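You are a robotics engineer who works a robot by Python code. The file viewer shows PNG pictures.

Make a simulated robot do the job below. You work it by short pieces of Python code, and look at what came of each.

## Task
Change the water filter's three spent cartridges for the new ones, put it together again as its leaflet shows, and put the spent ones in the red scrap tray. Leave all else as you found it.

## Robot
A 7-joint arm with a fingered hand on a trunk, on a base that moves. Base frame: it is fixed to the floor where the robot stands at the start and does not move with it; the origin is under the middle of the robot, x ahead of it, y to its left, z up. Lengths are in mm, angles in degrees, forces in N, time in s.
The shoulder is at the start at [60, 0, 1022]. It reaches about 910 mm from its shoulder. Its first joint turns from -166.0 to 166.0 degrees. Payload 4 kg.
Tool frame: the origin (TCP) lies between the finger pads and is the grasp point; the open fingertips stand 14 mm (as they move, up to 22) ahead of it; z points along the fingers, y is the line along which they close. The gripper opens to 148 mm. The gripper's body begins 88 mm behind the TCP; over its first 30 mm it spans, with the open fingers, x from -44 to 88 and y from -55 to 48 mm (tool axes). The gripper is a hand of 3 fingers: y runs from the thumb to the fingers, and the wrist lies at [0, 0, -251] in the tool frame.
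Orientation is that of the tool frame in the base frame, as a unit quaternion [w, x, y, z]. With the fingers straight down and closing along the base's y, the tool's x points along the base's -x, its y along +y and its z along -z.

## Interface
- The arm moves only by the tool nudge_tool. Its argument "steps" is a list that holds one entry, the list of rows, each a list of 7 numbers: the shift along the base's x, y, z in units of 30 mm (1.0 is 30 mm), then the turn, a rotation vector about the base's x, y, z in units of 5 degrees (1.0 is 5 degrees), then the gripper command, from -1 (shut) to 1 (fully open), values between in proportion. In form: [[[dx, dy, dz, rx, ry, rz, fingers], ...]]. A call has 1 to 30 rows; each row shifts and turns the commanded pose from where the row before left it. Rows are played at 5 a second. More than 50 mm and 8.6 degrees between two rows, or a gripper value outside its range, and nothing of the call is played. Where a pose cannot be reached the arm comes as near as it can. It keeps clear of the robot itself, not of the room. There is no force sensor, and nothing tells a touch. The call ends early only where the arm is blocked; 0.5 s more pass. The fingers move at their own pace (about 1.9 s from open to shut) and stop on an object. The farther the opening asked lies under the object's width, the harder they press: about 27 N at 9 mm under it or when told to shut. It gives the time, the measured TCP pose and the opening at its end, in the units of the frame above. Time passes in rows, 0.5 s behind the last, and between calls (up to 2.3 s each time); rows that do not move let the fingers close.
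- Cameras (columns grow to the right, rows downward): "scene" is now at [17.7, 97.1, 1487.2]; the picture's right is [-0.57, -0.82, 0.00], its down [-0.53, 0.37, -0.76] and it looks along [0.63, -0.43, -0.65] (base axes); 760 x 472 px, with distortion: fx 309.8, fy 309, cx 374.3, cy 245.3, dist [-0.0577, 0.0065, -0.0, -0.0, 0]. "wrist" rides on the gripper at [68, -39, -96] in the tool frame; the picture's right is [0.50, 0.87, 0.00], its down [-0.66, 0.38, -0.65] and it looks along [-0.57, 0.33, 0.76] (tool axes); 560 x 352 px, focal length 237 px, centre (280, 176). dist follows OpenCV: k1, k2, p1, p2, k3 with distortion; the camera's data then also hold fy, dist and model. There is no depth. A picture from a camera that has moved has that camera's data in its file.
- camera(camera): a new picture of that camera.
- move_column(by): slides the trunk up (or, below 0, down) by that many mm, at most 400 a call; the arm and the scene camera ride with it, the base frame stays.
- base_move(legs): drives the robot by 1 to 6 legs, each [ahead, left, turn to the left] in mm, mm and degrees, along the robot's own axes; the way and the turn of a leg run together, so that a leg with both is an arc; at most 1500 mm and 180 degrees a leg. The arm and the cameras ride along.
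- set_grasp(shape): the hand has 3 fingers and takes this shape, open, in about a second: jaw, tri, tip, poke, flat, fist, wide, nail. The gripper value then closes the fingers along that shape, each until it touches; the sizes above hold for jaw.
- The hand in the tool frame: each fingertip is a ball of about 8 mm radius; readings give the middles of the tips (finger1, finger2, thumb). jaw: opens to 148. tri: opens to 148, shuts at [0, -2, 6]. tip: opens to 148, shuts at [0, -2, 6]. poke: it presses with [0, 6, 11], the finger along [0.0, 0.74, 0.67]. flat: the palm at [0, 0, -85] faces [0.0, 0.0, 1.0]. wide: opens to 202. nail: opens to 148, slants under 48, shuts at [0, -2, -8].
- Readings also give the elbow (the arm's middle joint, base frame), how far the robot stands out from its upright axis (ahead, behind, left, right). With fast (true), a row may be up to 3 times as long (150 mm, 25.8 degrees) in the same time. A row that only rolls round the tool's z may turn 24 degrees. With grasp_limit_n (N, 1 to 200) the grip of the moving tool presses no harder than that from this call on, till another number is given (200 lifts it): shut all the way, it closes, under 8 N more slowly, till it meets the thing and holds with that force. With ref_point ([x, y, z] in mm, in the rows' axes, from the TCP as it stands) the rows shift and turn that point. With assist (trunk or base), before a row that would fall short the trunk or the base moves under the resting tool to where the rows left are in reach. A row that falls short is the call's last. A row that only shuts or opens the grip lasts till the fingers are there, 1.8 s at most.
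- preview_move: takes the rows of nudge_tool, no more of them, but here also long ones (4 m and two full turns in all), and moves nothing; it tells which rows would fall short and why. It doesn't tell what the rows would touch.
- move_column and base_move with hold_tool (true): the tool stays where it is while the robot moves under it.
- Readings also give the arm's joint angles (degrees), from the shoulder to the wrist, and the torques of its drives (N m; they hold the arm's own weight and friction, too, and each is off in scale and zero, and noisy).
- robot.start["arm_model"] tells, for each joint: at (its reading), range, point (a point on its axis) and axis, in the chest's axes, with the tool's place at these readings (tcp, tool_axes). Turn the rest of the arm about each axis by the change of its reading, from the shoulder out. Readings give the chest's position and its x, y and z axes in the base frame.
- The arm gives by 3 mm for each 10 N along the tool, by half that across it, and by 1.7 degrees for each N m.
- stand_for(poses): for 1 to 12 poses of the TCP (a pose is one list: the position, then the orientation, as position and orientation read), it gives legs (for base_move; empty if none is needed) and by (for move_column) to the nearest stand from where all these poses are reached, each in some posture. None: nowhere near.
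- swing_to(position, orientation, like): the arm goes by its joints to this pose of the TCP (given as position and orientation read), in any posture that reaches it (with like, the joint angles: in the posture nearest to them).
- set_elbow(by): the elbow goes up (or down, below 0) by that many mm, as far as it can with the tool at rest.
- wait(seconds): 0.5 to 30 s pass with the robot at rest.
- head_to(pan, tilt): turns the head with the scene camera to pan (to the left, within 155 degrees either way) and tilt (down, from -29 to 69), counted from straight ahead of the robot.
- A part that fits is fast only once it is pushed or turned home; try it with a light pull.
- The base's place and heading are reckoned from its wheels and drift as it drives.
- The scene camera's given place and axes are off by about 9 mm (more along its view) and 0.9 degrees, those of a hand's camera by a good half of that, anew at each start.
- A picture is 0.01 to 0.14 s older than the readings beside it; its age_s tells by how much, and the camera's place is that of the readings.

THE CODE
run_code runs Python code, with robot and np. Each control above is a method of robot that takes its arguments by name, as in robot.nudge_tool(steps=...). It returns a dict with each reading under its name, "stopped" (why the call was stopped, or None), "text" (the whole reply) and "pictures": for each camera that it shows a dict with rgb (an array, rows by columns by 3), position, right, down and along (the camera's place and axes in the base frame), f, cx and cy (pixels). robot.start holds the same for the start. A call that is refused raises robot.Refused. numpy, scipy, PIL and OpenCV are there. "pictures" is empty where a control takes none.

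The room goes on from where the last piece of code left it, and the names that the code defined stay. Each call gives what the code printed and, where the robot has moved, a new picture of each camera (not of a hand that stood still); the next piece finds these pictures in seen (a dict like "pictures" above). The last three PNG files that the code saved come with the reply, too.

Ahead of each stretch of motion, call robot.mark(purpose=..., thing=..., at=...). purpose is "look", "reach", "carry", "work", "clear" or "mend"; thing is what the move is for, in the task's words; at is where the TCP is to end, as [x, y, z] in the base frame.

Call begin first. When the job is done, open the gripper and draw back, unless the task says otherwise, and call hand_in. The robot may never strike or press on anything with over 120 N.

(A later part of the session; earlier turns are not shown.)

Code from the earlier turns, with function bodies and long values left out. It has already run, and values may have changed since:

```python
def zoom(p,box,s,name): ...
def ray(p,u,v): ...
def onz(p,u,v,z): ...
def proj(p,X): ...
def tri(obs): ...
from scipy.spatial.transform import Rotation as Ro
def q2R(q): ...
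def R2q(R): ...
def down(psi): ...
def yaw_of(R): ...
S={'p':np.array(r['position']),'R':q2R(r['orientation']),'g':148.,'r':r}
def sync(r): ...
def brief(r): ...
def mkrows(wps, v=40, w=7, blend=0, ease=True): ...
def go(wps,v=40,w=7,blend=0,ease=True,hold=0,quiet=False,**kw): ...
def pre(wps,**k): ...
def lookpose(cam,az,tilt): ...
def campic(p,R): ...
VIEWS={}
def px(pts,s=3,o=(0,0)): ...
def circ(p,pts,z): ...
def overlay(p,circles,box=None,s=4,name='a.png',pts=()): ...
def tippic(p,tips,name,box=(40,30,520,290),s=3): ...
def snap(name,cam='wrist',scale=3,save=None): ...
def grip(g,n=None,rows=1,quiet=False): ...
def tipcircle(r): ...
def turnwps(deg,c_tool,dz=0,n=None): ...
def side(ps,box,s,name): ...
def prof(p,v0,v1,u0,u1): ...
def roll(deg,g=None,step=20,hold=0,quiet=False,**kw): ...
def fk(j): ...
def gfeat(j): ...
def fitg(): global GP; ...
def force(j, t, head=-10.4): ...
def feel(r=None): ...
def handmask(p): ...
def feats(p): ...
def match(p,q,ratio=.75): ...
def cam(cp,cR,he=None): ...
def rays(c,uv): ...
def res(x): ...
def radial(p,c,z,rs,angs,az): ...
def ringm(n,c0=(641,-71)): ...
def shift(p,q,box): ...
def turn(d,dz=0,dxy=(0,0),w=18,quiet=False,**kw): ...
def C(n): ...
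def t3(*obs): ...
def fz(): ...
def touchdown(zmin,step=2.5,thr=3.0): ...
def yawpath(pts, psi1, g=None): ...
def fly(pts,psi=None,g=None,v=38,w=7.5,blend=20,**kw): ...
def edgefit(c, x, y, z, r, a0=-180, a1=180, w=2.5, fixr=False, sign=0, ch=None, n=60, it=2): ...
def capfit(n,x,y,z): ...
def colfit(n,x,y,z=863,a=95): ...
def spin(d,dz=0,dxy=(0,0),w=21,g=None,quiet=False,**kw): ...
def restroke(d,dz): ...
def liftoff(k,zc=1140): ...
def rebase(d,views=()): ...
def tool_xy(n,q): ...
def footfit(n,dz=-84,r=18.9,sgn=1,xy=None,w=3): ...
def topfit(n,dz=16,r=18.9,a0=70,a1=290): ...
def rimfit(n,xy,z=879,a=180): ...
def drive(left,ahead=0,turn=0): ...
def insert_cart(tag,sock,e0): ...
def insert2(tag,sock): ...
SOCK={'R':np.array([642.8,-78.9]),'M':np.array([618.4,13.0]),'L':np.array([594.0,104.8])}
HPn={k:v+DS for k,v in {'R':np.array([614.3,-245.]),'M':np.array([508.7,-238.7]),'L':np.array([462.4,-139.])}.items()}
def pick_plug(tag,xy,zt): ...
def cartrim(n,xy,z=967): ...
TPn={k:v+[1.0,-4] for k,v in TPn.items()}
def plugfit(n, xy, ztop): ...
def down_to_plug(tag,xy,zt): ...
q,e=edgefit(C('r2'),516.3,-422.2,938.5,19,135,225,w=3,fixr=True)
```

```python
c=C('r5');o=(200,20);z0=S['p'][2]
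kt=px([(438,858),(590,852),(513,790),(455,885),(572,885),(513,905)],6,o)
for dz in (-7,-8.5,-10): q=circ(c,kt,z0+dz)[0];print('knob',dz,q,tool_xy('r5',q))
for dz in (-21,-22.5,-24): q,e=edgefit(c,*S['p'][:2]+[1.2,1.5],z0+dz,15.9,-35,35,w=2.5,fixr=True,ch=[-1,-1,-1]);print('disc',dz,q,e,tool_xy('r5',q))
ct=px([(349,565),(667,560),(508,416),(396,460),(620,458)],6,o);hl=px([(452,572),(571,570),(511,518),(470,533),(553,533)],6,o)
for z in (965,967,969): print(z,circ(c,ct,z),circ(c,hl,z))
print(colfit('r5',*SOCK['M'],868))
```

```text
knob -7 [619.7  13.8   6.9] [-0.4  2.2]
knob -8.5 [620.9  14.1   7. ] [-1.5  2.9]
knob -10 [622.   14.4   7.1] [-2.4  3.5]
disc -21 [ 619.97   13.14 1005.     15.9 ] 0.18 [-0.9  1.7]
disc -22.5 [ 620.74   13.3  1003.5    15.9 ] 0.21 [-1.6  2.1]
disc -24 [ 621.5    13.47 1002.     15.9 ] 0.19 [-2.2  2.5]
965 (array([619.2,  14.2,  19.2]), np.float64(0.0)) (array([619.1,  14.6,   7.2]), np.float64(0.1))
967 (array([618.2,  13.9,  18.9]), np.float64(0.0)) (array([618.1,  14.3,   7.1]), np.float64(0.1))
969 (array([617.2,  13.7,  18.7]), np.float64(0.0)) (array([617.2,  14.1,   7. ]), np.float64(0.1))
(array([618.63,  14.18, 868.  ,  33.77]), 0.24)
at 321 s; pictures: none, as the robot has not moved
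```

```python
def seat_plug(tag,d):
    f0=fz();t=S['p'][:2]+d
    r=go([([*t,1009],None,None),([*t,997],None,None)],v=6);f,m=feel();snap(tag+'a')
    if f[2]>f0[2]-2.5:
        r=go([([*t,989.5],None,None)],v=3,ease=False);f,m=feel()
        if f[2]>f0[2]-2.2: print(touchdown(983,step=1.5,thr=1.8))
    snap(tag+'b');side([VIEWS['q6'],VIEWS[tag+'a'],VIEWS[tag+'b']],(230,40,335,215),5,'a.png')
seat_plug('r6',np.array([-1.5,1.4]))
```

```text
t 323.2 pos [618.3, 13.5, 1000.6] cmd [617.1  13.2 997. ] yaw -17.1 z-axis [ 0.004 -0.001 -1.   ] gap 14.9 stop None
   j [24.0, 33.6, 44.9, 102.6, -28.3, 55.5, -49.4] tq [-0.29, -9.78, 1.32, -3.12, -0.01, -0.17, -0.02] tips [[12.7, 6.9, 4.5], [-12.1, 6.3, 4.0], [0.1, -11.4, 4.8]]
   F [-0.   0.6 -9.3] M [-0.02 -0.16  0.  ] tips (array([0.4, 1.9]), 13.3)
at 323 s; pictures: scene, wrist, a.png
```

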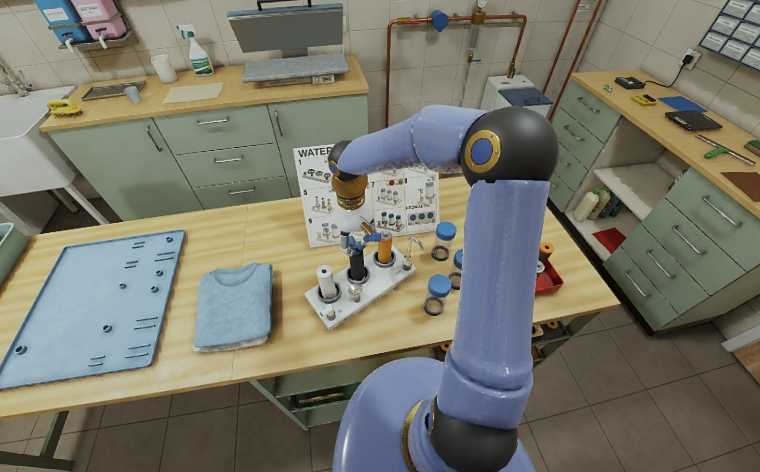

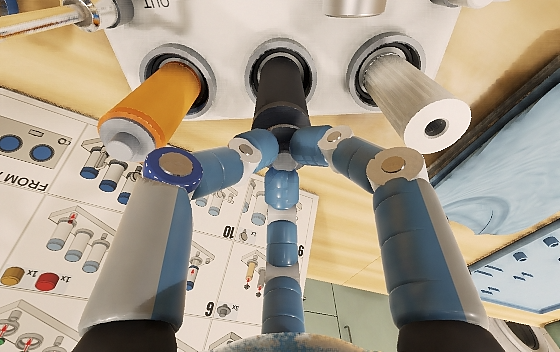

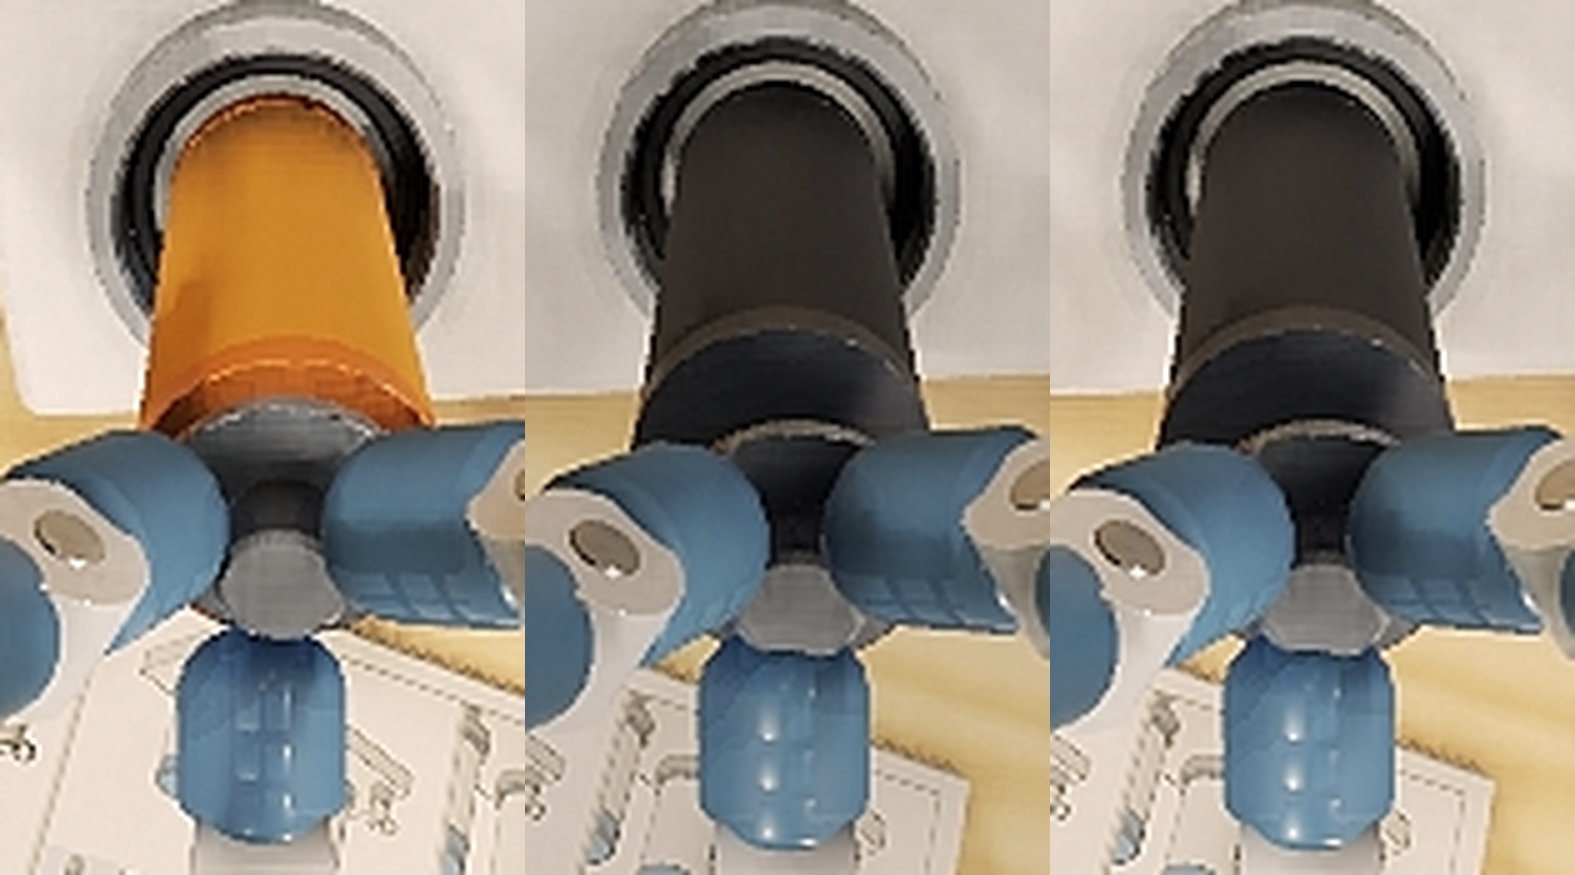

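```python
import inspect
snap('s0',save='b.png');snap('s0s','scene',scale=2,save='c.png')
side([VIEWS['q6'],VIEWS['r6a'],VIEWS['s0']],(220,40,345,235),5,'a.png')
print([k for k in VIEWS.keys() if k[0] in 'pqrs'])
for k in ['q5','q6','q7','r5','r6a','r6b','s0']:
    if k in VIEWS: print(k,VIEWS[k]['cp'],VIEWS[k]['tcp'],VIEWS[k]['tips'])
```

```text
['s6', 's17', 'sh2', 'sm1', 'sl7', 'p1', 'p2', 'p3', 'p4', 'sp4', 'p5', 'sc4', 'q1', 'q2a', 'q2b', 'q2c', 'q3', 'sq3', 'q4', 'q5', 'q6', 'q7', 'r1', 'r2', 'r3', 'r4', 'r5', 'r6a', 'r6b', 's0', 's0s']
q5 [644.1 -82.  996. ] [642.9 -80.6 994.7] [[12.3, 8.5, 4.1], [-12.9, 6.7, 6.4], [-0.4, -13.5, 5.7]]
q6 [644.1 -82.  988.5] [643.6 -81.2 989. ] [[13.3, 7.8, 4.0], [-12.9, 6.7, 6.4], [-0.4, -13.5, 5.7]]
q7 [644.1 -82.  990. ] [642.2 -82.1 990.5] [[22.7, 14.0, 5.7], [-23.9, 14.0, 6.1], [0.2, -27.1, 5.9]]
r5 [ 618.6   11.8 1026. ] [ 617.6   11.  1024.6] [[11.5, 7.7, 5.1], [-12.1, 6.6, 3.7], [0.4, -12.0, 5.6]]
r6a [617.1  13.2 997. ] [ 618.3   13.5 1000.6] [[12.7, 6.9, 4.5], [-12.1, 6.3, 4.0], [0.1, -11.4, 4.8]]
r6b [617.1  13.2 997. ] [ 618.3   13.5 1000.6] [[12.7, 6.9, 4.5], [-12.1, 6.3, 4.0], [0.1, -11.4, 4.8]]
s0 [617.1  13.2 997. ] [ 618.3   13.5 1000.6] [[12.7, 6.9, 4.5], [-12.1, 6.3, 4.0], [0.1, -11.4, 4.8]]
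at 323 s; pictures: b.png, c.png, a.png
```

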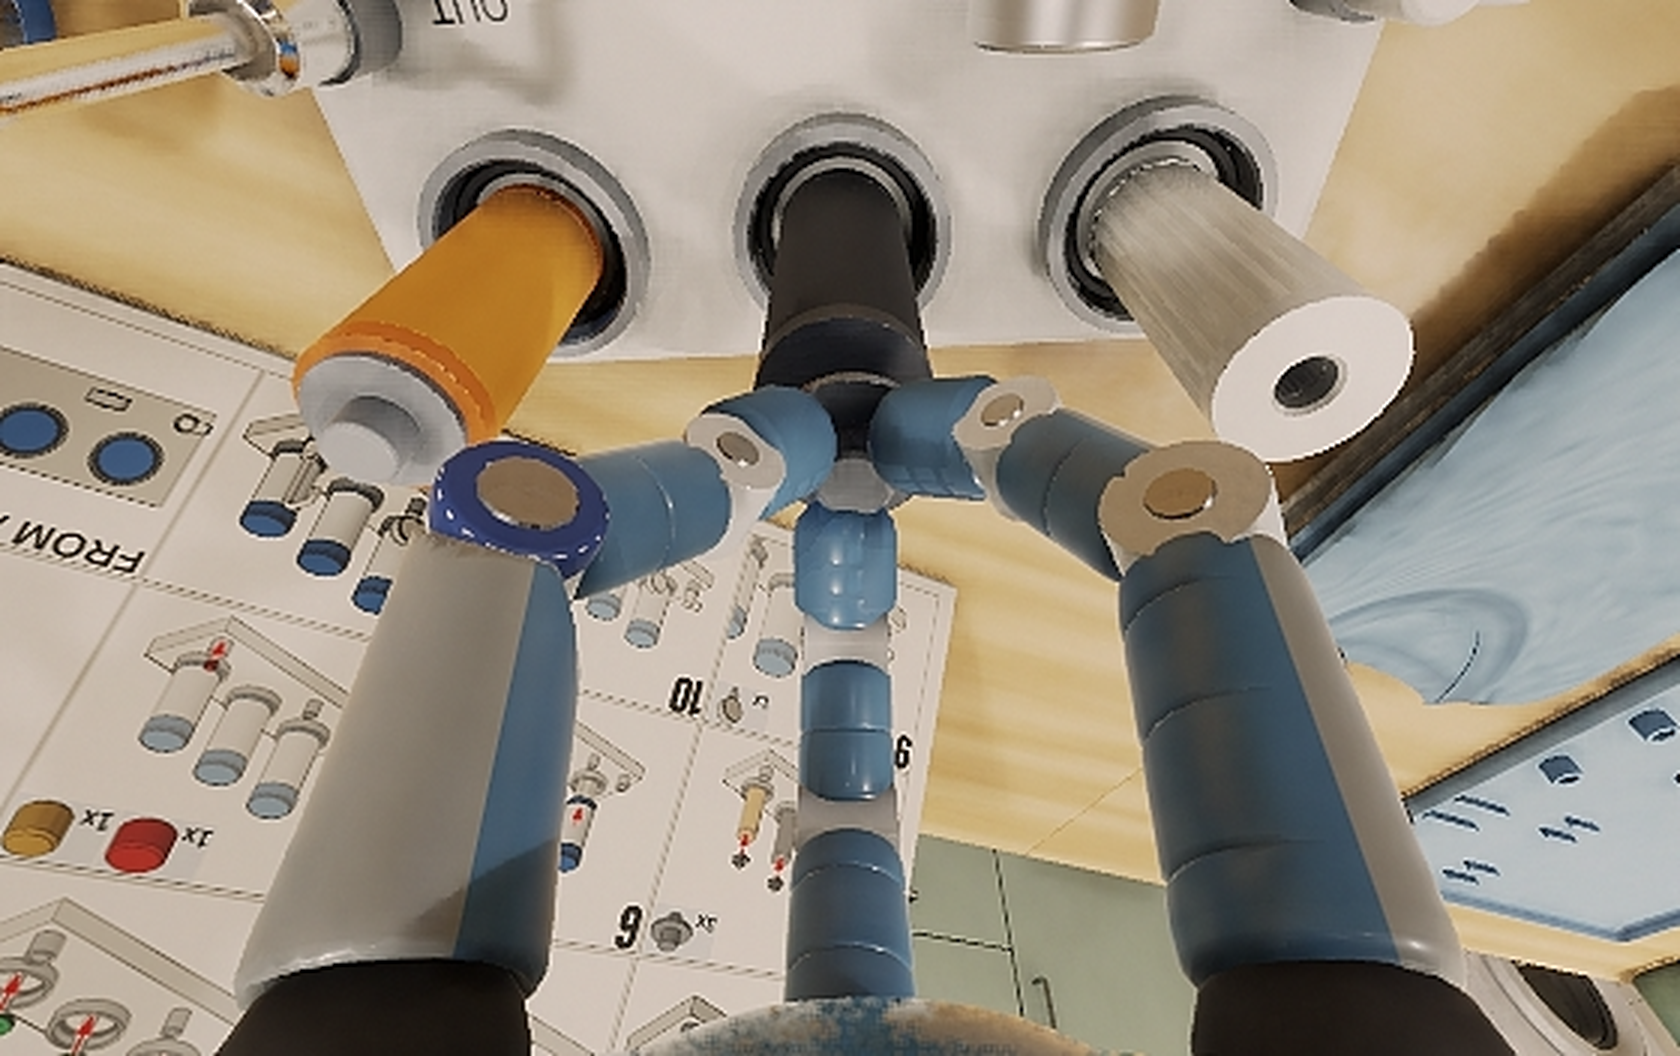

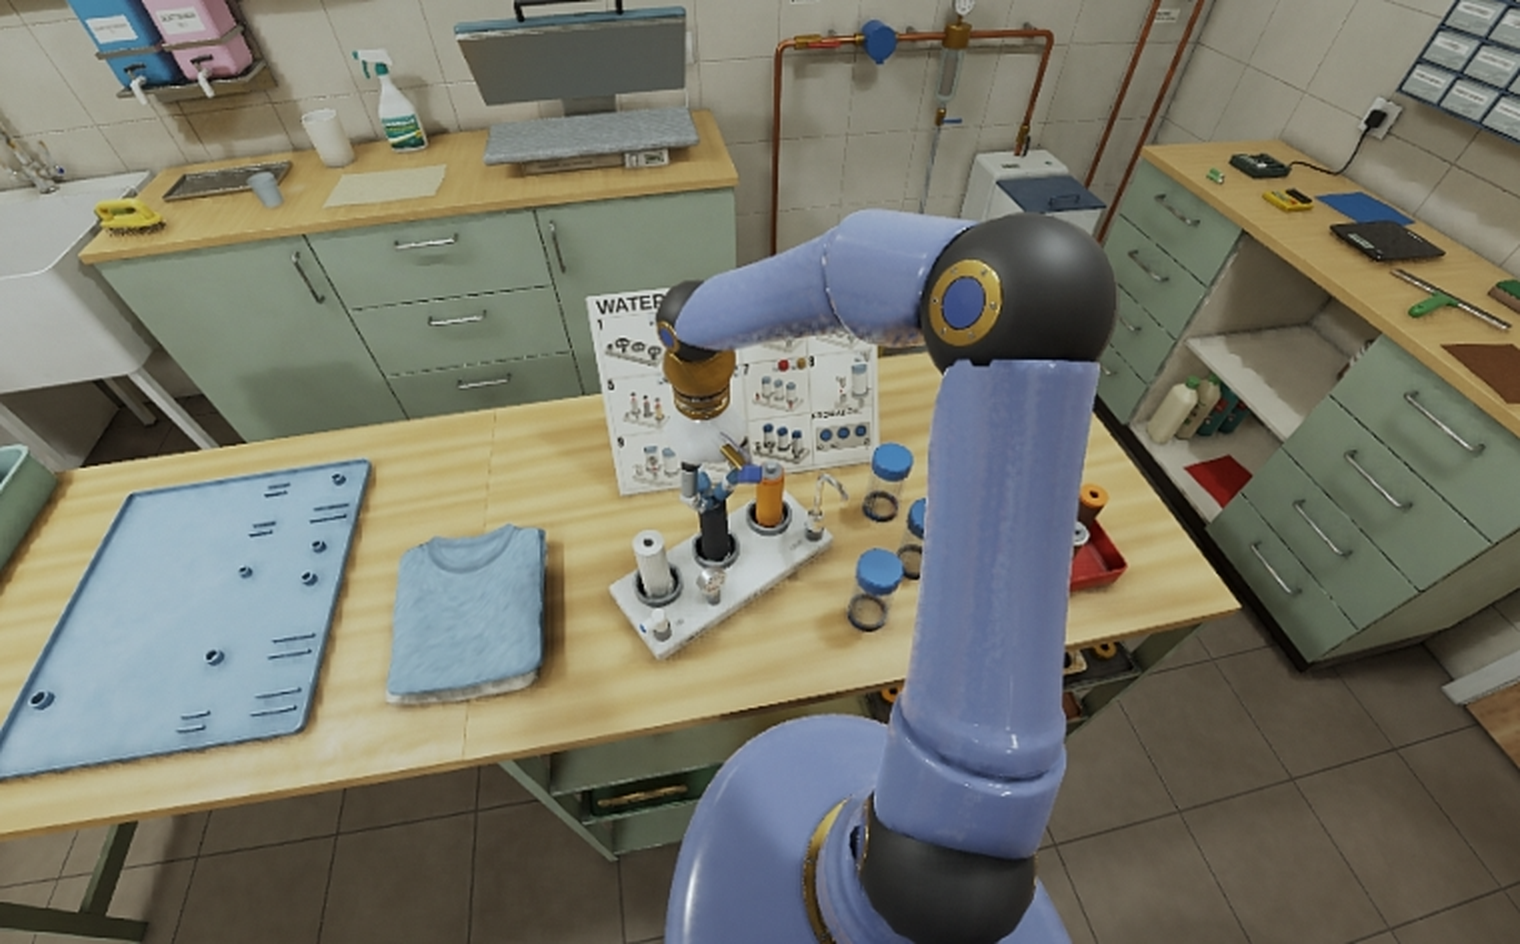

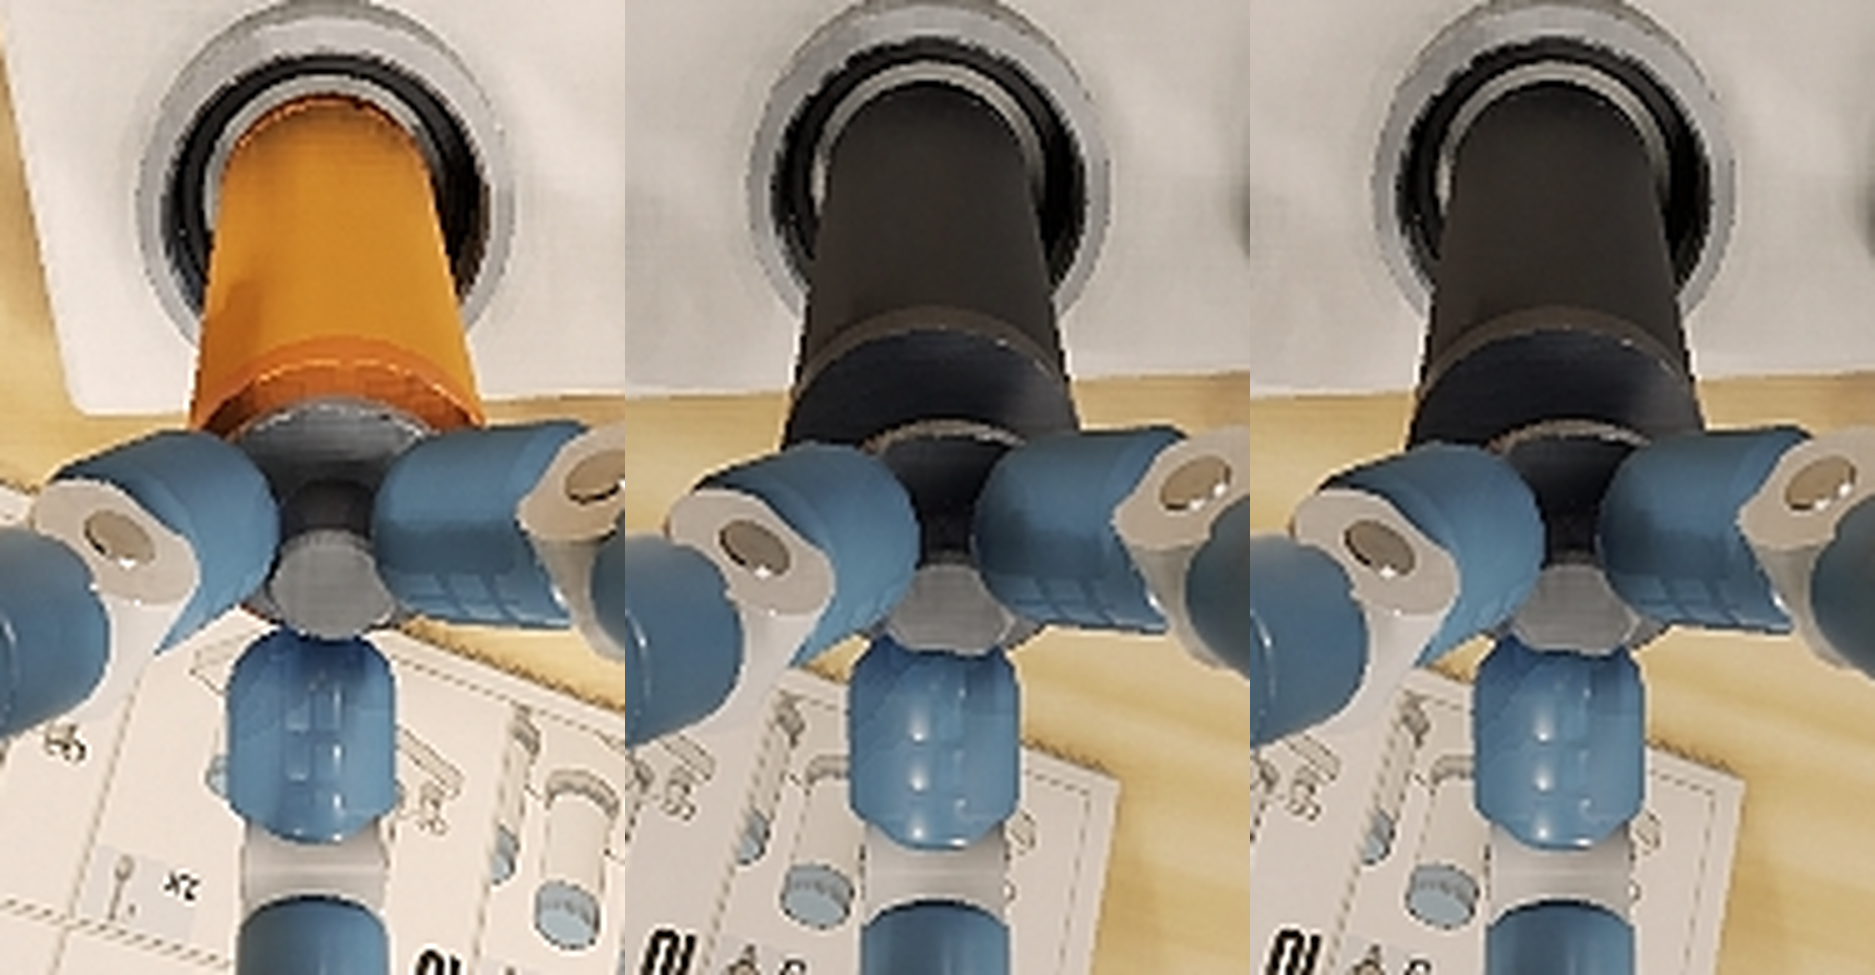

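```python
zoom(VIEWS['s0'],(245,95,320,185),12,'a.png');zoom(VIEWS['q6'],(245,95,325,185),12,'b.png');zoom(VIEWS['r5'],(245,80,320,185),10,'c.png')
```

```text
at 323 s; pictures: a.png, b.png, c.png
```

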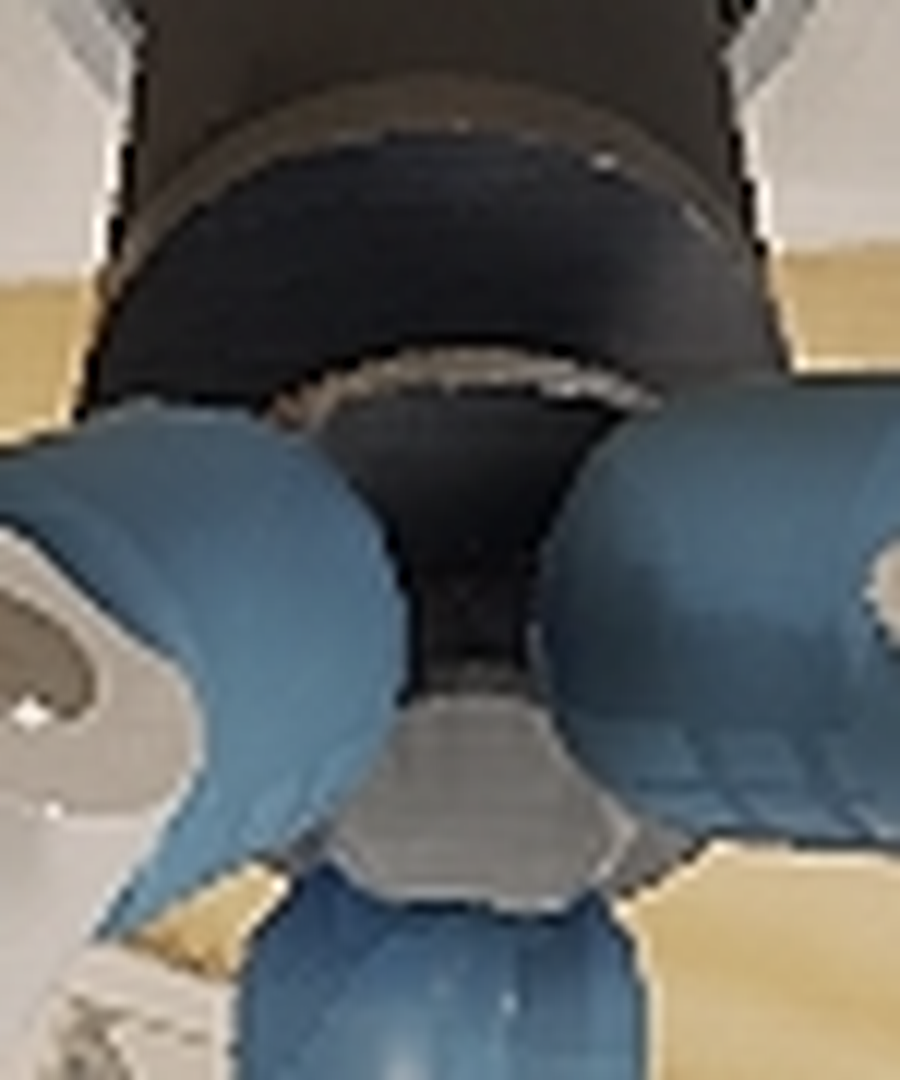

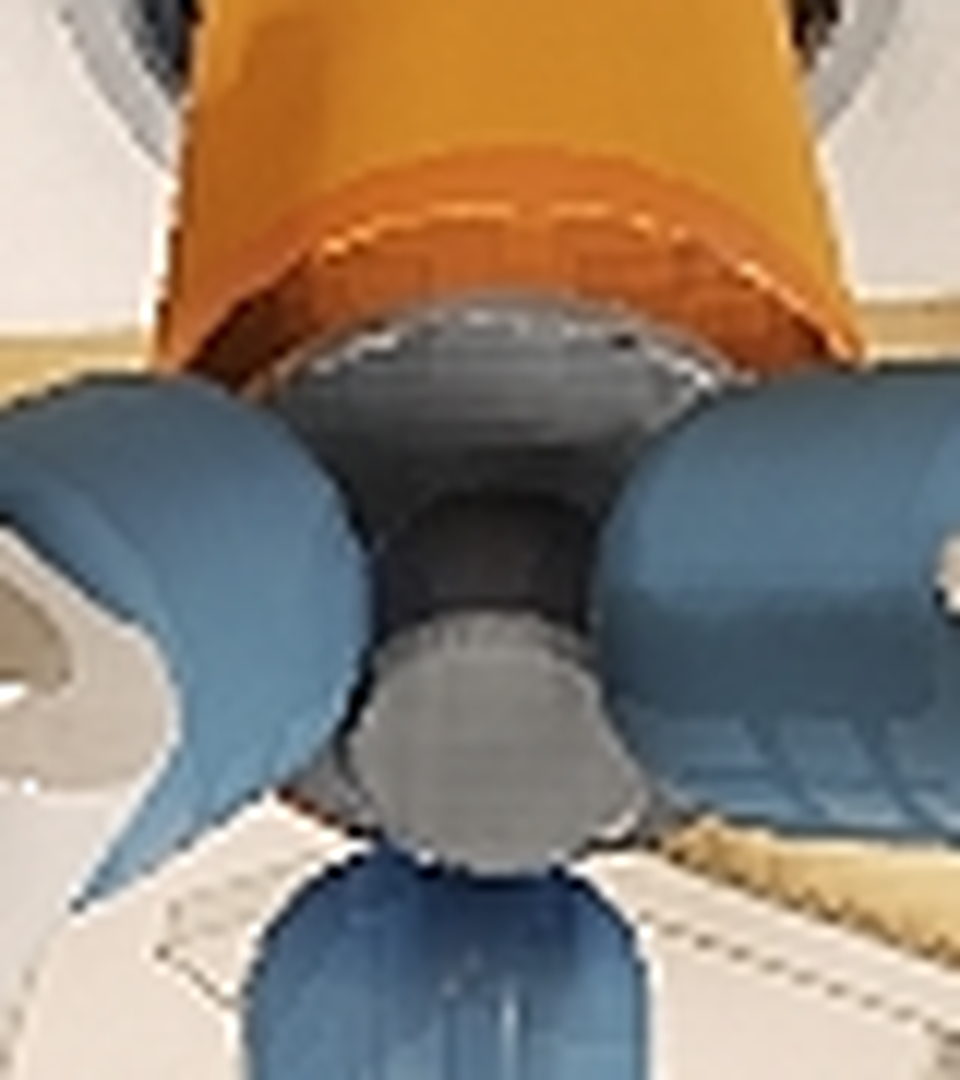

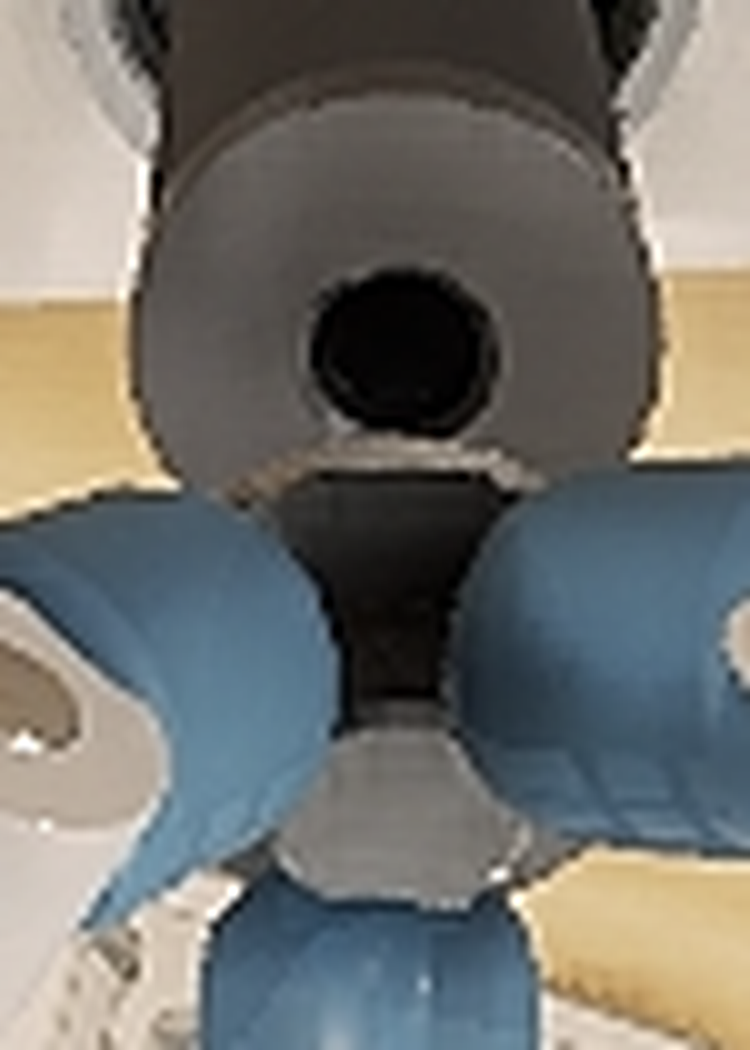

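```python
t=np.array([615.6,11.3])
robot.mark(purpose="mend",thing="plug of the black cartridge",at=[615.6,11.3,989])
r=go([([617.1,13.2,1004],None,None),([*t,1005],None,None)],v=4);f,m=feel();snap('s1')
zoom(VIEWS['s1'],(245,85,320,185),10,'a.png')
print(cartrim('s1',(617,13)),cartrim('r5',(617,13)),cartrim('q6',(643,-80)))
```

```text
t 324.5 pos [614.9, 10.5, 1005.6] cmd [ 615.6   11.3 1005. ] yaw -17.1 z-axis [ 0.002 -0.    -1.   ] gap 14.6 stop None
   j [24.7, 32.8, 45.2, 102.8, -27.6, 56.1, -50.0] tq [-0.16, -12.79, 1.99, -5.33, -0.03, 0.08, -0.03] tips [[12.7, 6.9, 4.5], [-12.1, 7.6, 3.8], [0.1, -11.4, 4.8]]
   F [-0.3 -0.2 -0.6] M [ 0.04 -0.03  0.01] tips (array([0.2, 2.1]), 13.5)
(array([618.12,  12.86, 967.  ,  19.93]), 0.44) (array([618.37,  13.85, 967.  ,  19.2 ]), 0.17) (array([645.55, -78.52, 967.  ,  22.52]), 0.63)
at 325 s; pictures: scene, wrist, a.png
```

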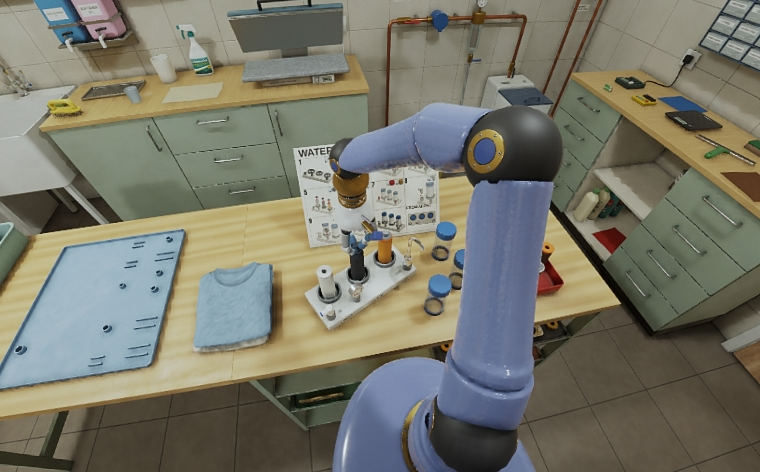

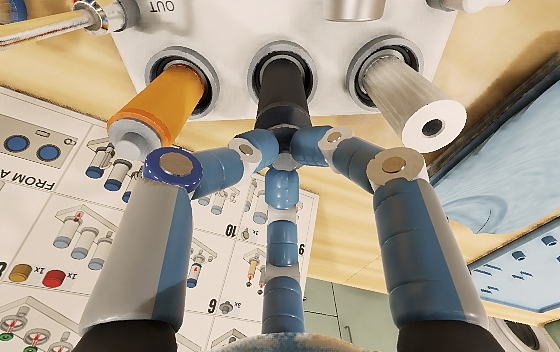

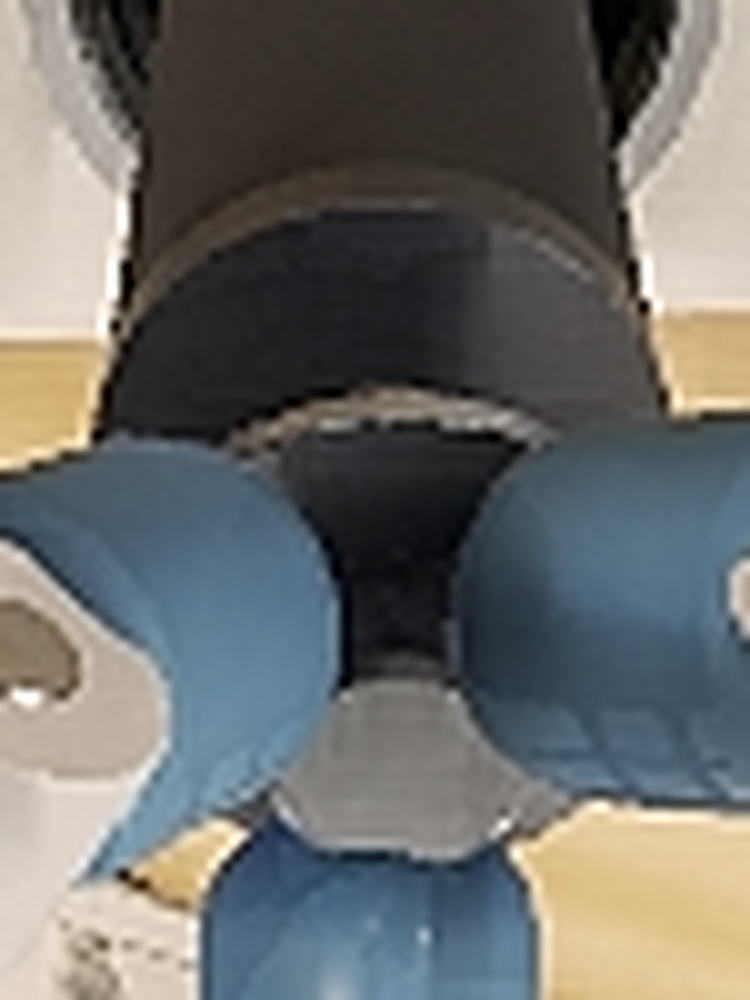

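```python
t=np.array([615.7,10.9]);f0=fz()
r=go([([*t,997],None,None)],v=3);f,m=feel();snap('s2')
if f[2]>f0[2]-2.5:
    r=go([([*t,990],None,None)],v=3,ease=False);f,m=feel()
    if f[2]>f0[2]-2.2: print(touchdown(985,step=1.5,thr=1.8))
snap('s3');side([VIEWS['q6'],VIEWS['s2'],VIEWS['s3']],(230,40,335,215),5,'a.png')
```

```text
t 326.0 pos [614.0, 11.0, 997.0] cmd [615.7  10.9 997. ] yaw -17.1 z-axis [ 0.002 -0.    -1.   ] gap 14.6 stop None
   j [24.4, 33.3, 44.7, 103.4, -28.2, 55.0, -49.6] tq [-0.3, -12.95, 1.99, -5.55, -0.03, 0.08, -0.03] tips [[12.7, 6.9, 4.5], [-12.1, 7.6, 3.8], [0.1, -11.4, 4.8]]
   F [ 0.1 -0.1 -0.2] M [0.03 0.06 0.01] tips (array([0.2, 2.1]), 13.5)
t 327.0 pos [615.3, 10.3, 991.1] cmd [615.7  10.9 990. ] yaw -17.1 z-axis [ 0.002 -0.    -1.   ] gap 14.2 stop None
   j [24.0, 34.0, 44.2, 103.6, -28.7, 54.2, -49.3] tq [-0.64, -12.41, 1.8, -5.59, -0.17, -0.02, -0.01] tips [[12.4, 6.9, 5.3], [-12.6, 6.9, 5.4], [0.1, -11.4, 4.8]]
   F [ 1.3  0.2 -1.9] M [-0.15  0.19 -0.01] tips (array([-0.1,  2. ]), 13.4)
  z 988.5 [615.5, 10.7, 990.1] [-0.   0.3 -1.5]
  z 987.0 [615.5, 10.8, 989.7] [ 0.6  0.8 -5.3]
True
at 328 s; pictures: scene, wrist, a.png
```

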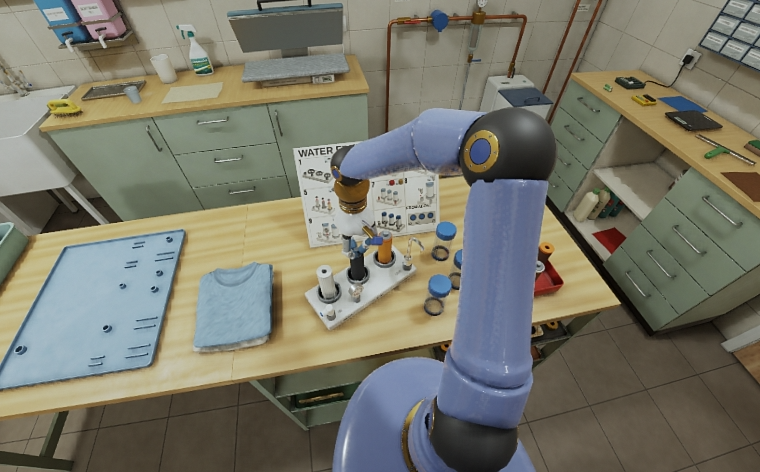

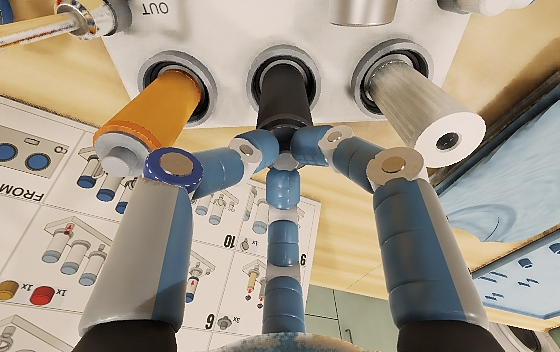

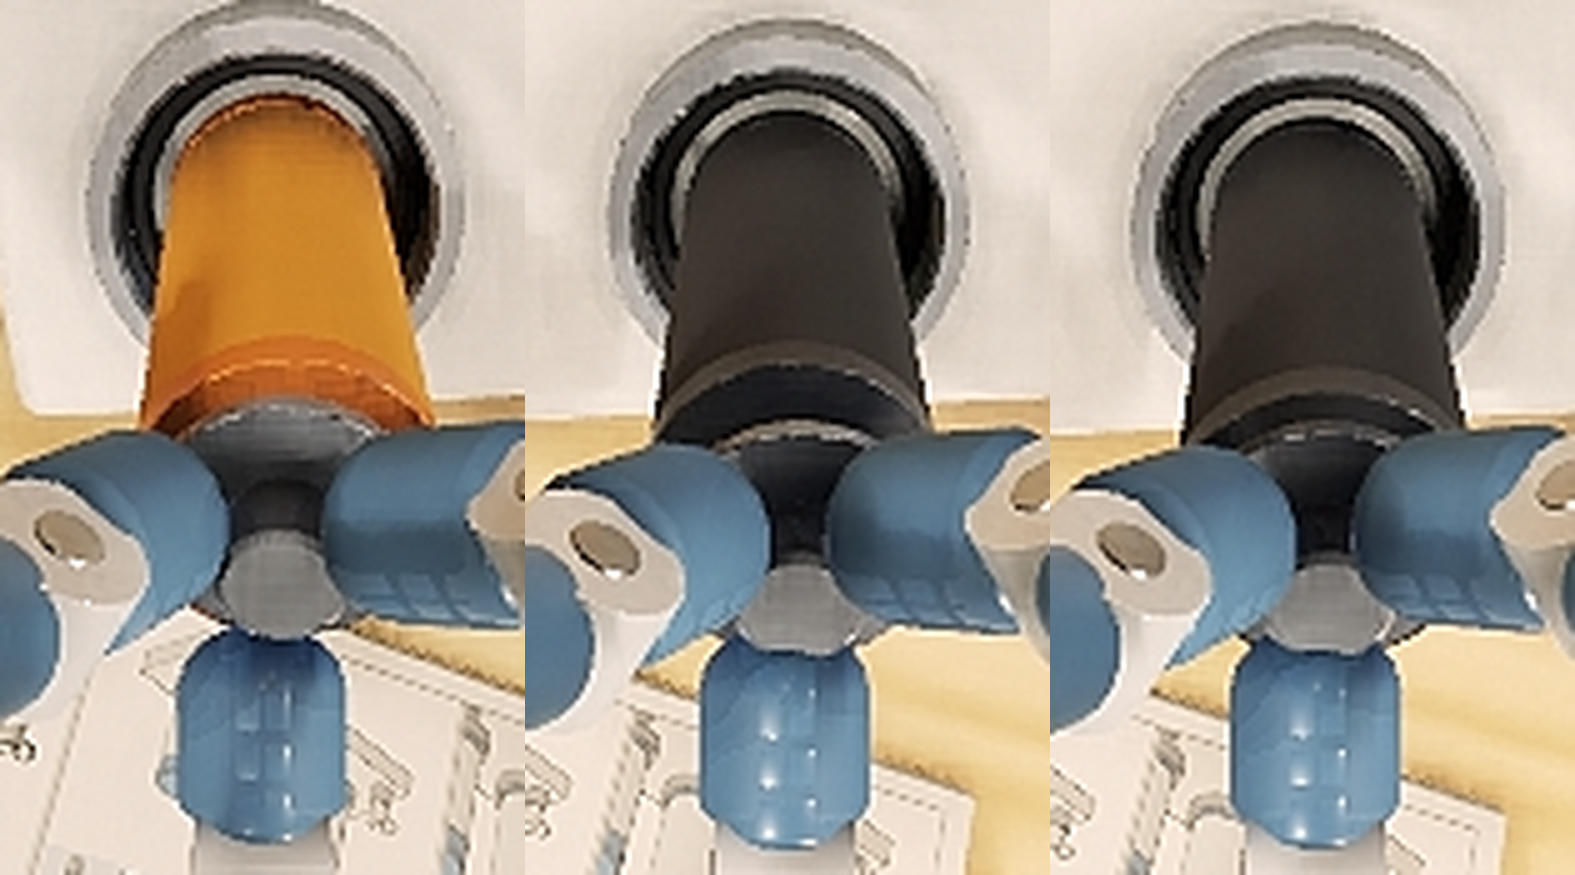

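```python
robot.mark(purpose="clear",thing="plug of the black cartridge",at=[615.7,10.9,1010])
r=go([([615.7,10.9,989.5],None,None)],v=3,ease=False,quiet=True)
grip(36,quiet=True);snap('s4')
side([VIEWS['q7'],VIEWS['s4']],(230,60,335,215),7,'a.png')
for k in ['r1','r2','r3','r4']: print(k,VIEWS[k]['cp'],Ro.as_euler(VIEWS[k]['cR'],'zyx',degrees=True))
zoom(VIEWS['r1'],(0,0,560,352),3,'b.png')
print(TPn,HPn)
```

```text
r1 [ 518.5 -426.3  976. ] [-120.    0.  180.]
r2 [ 516.3 -422.2  960.3] [-120.    0.  180.]
r3 [ 516.3 -422.2  960.3] [-120.    0.  180.]
r4 [ 516.3 -422.2  994.3] [-120.    0.  180.]
{'R': array([ 460.5, -488.3]), 'M': array([ 518.5, -426.3]), 'L': array([ 421.5, -418.3])} {'R': array([ 614.8, -253.3]), 'M': array([ 509.2, -247. ]), 'L': array([ 462.9, -147.3])}
at 330 s; pictures: scene, wrist, a.png, b.png
```

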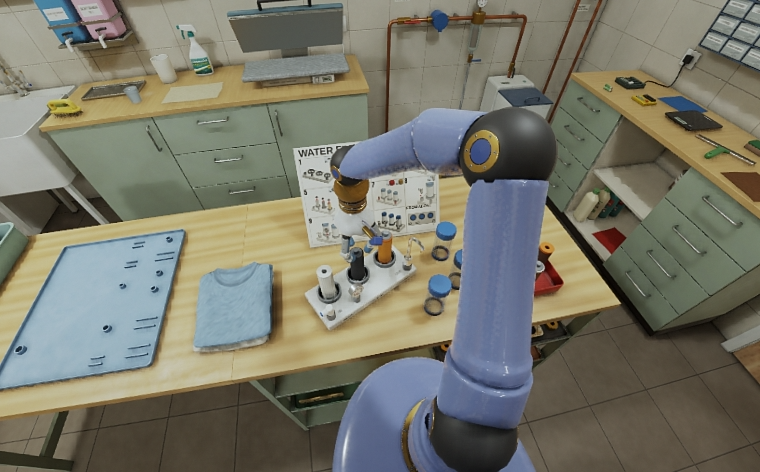

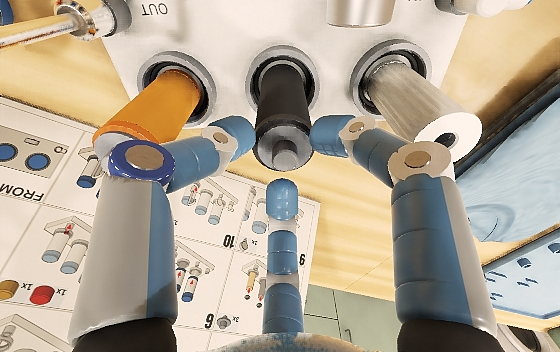

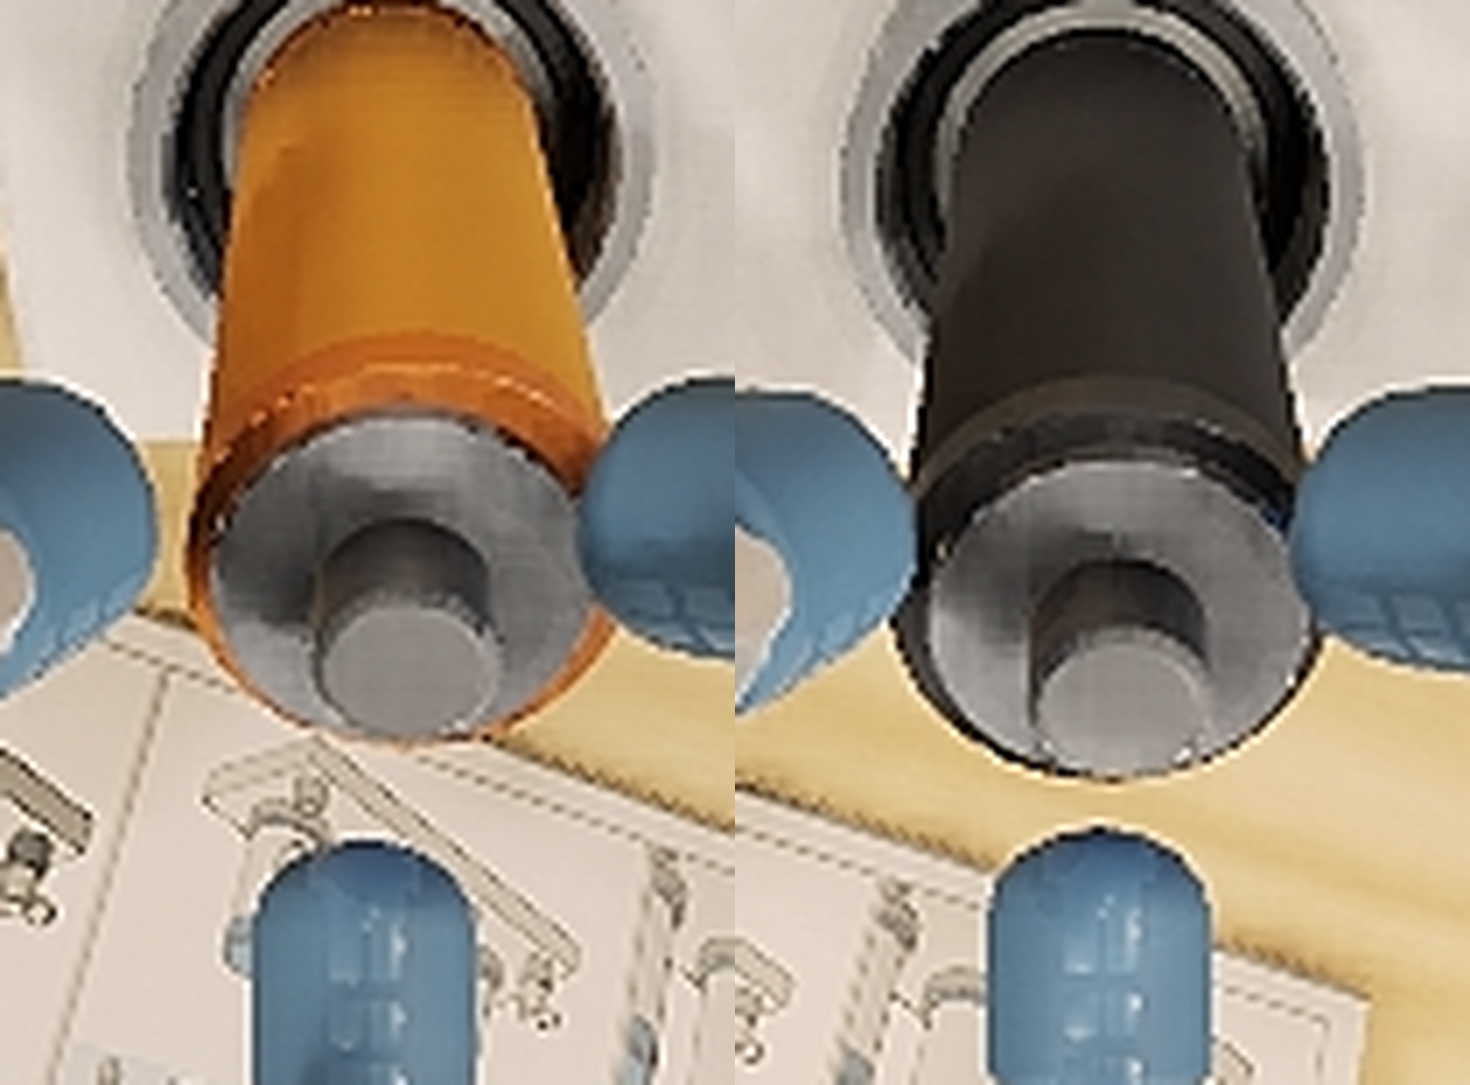

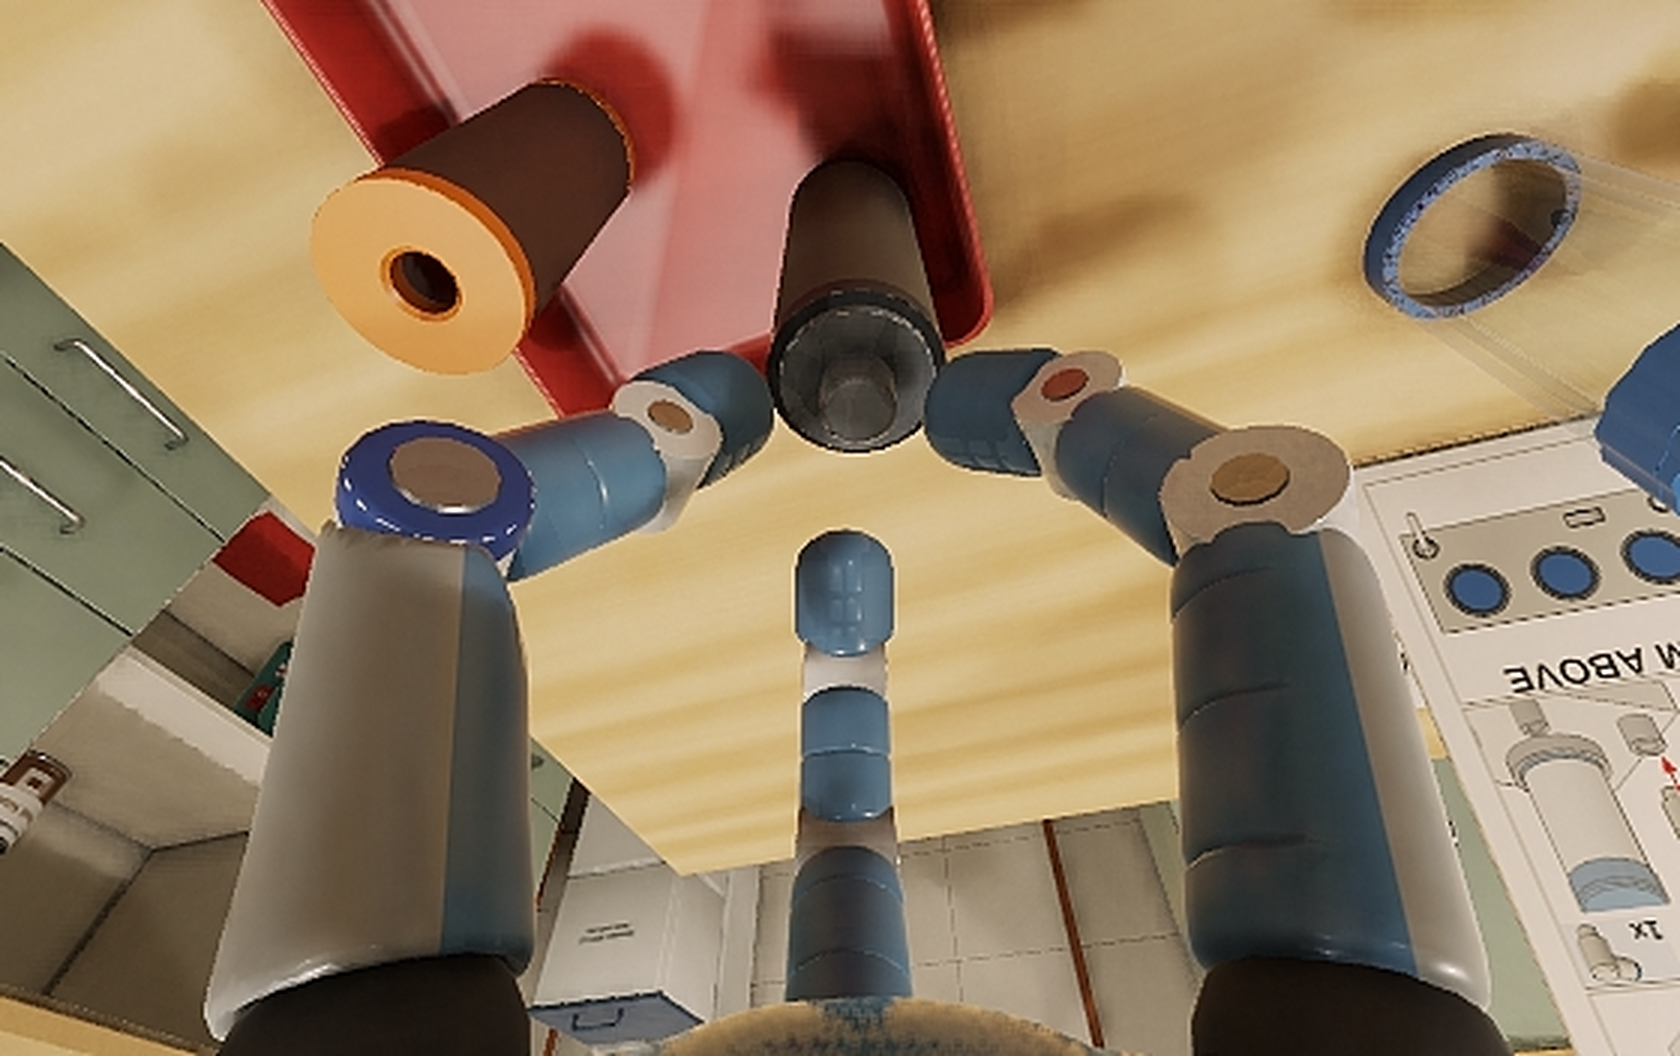

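```python
robot.mark(purpose="reach",thing="plug on the spent white cartridge",at=[420.5,-416.5,960])
r=fly([(615.7,10.9,1025),(575,-70,1058),(520,-190,1052),(425,-405,1005),(420.5,-416.5,976)],psi=-64,g=32,v=40,w=7.5,blend=22)
snap('t1',save='b.png')
side([VIEWS['r1'],VIEWS['t1']],(230,40,335,200),7,'a.png')
for k,xy in (('r1',(516.3,-422.2)),('t1',(420.5,-416.5))):
    c=C(k);print(k,'knob',edgefit(c,*xy,952,6.8,w=2.5),'disc',edgefit(c,*xy,941,15.5,w=2.5),'foot',edgefit(c,*xy,842,18.9,-65,65,w=3,fixr=True))
```

```text
t 333.4 pos [420.0, -416.8, 976.8] cmd [ 420.5 -416.5  976. ] yaw -63.3 z-axis [ 0.  0. -1.] gap 31.7 stop None
   j [68.4, 36.8, 26.4, 93.9, -19.2, 53.8, -71.0] tq [-0.72, -15.44, 1.21, -5.48, -0.18, 0.0, 0.04] tips [[19.2, 11.9, 5.9], [-21.0, 11.9, 5.9], [0.0, -24.3, 5.8]]
r1 knob (array([ 516.5 , -422.2 ,  952.  ,    7.25]), 0.24) disc (array([ 516.52, -423.15,  941.  ,   17.35]), 0.32) foot (array([ 515.99, -423.21,  842.  ,   18.9 ]), 0.39)
t1 knob (array([ 420.79, -415.61,  952.  ,    7.19]), 0.3) disc (array([ 420.48, -415.82,  941.  ,   16.23]), 0.28) foot (array([ 419.55, -415.08,  842.  ,   18.9 ]), 0.23)
at 333 s; pictures: scene, wrist, b.png, a.png
```

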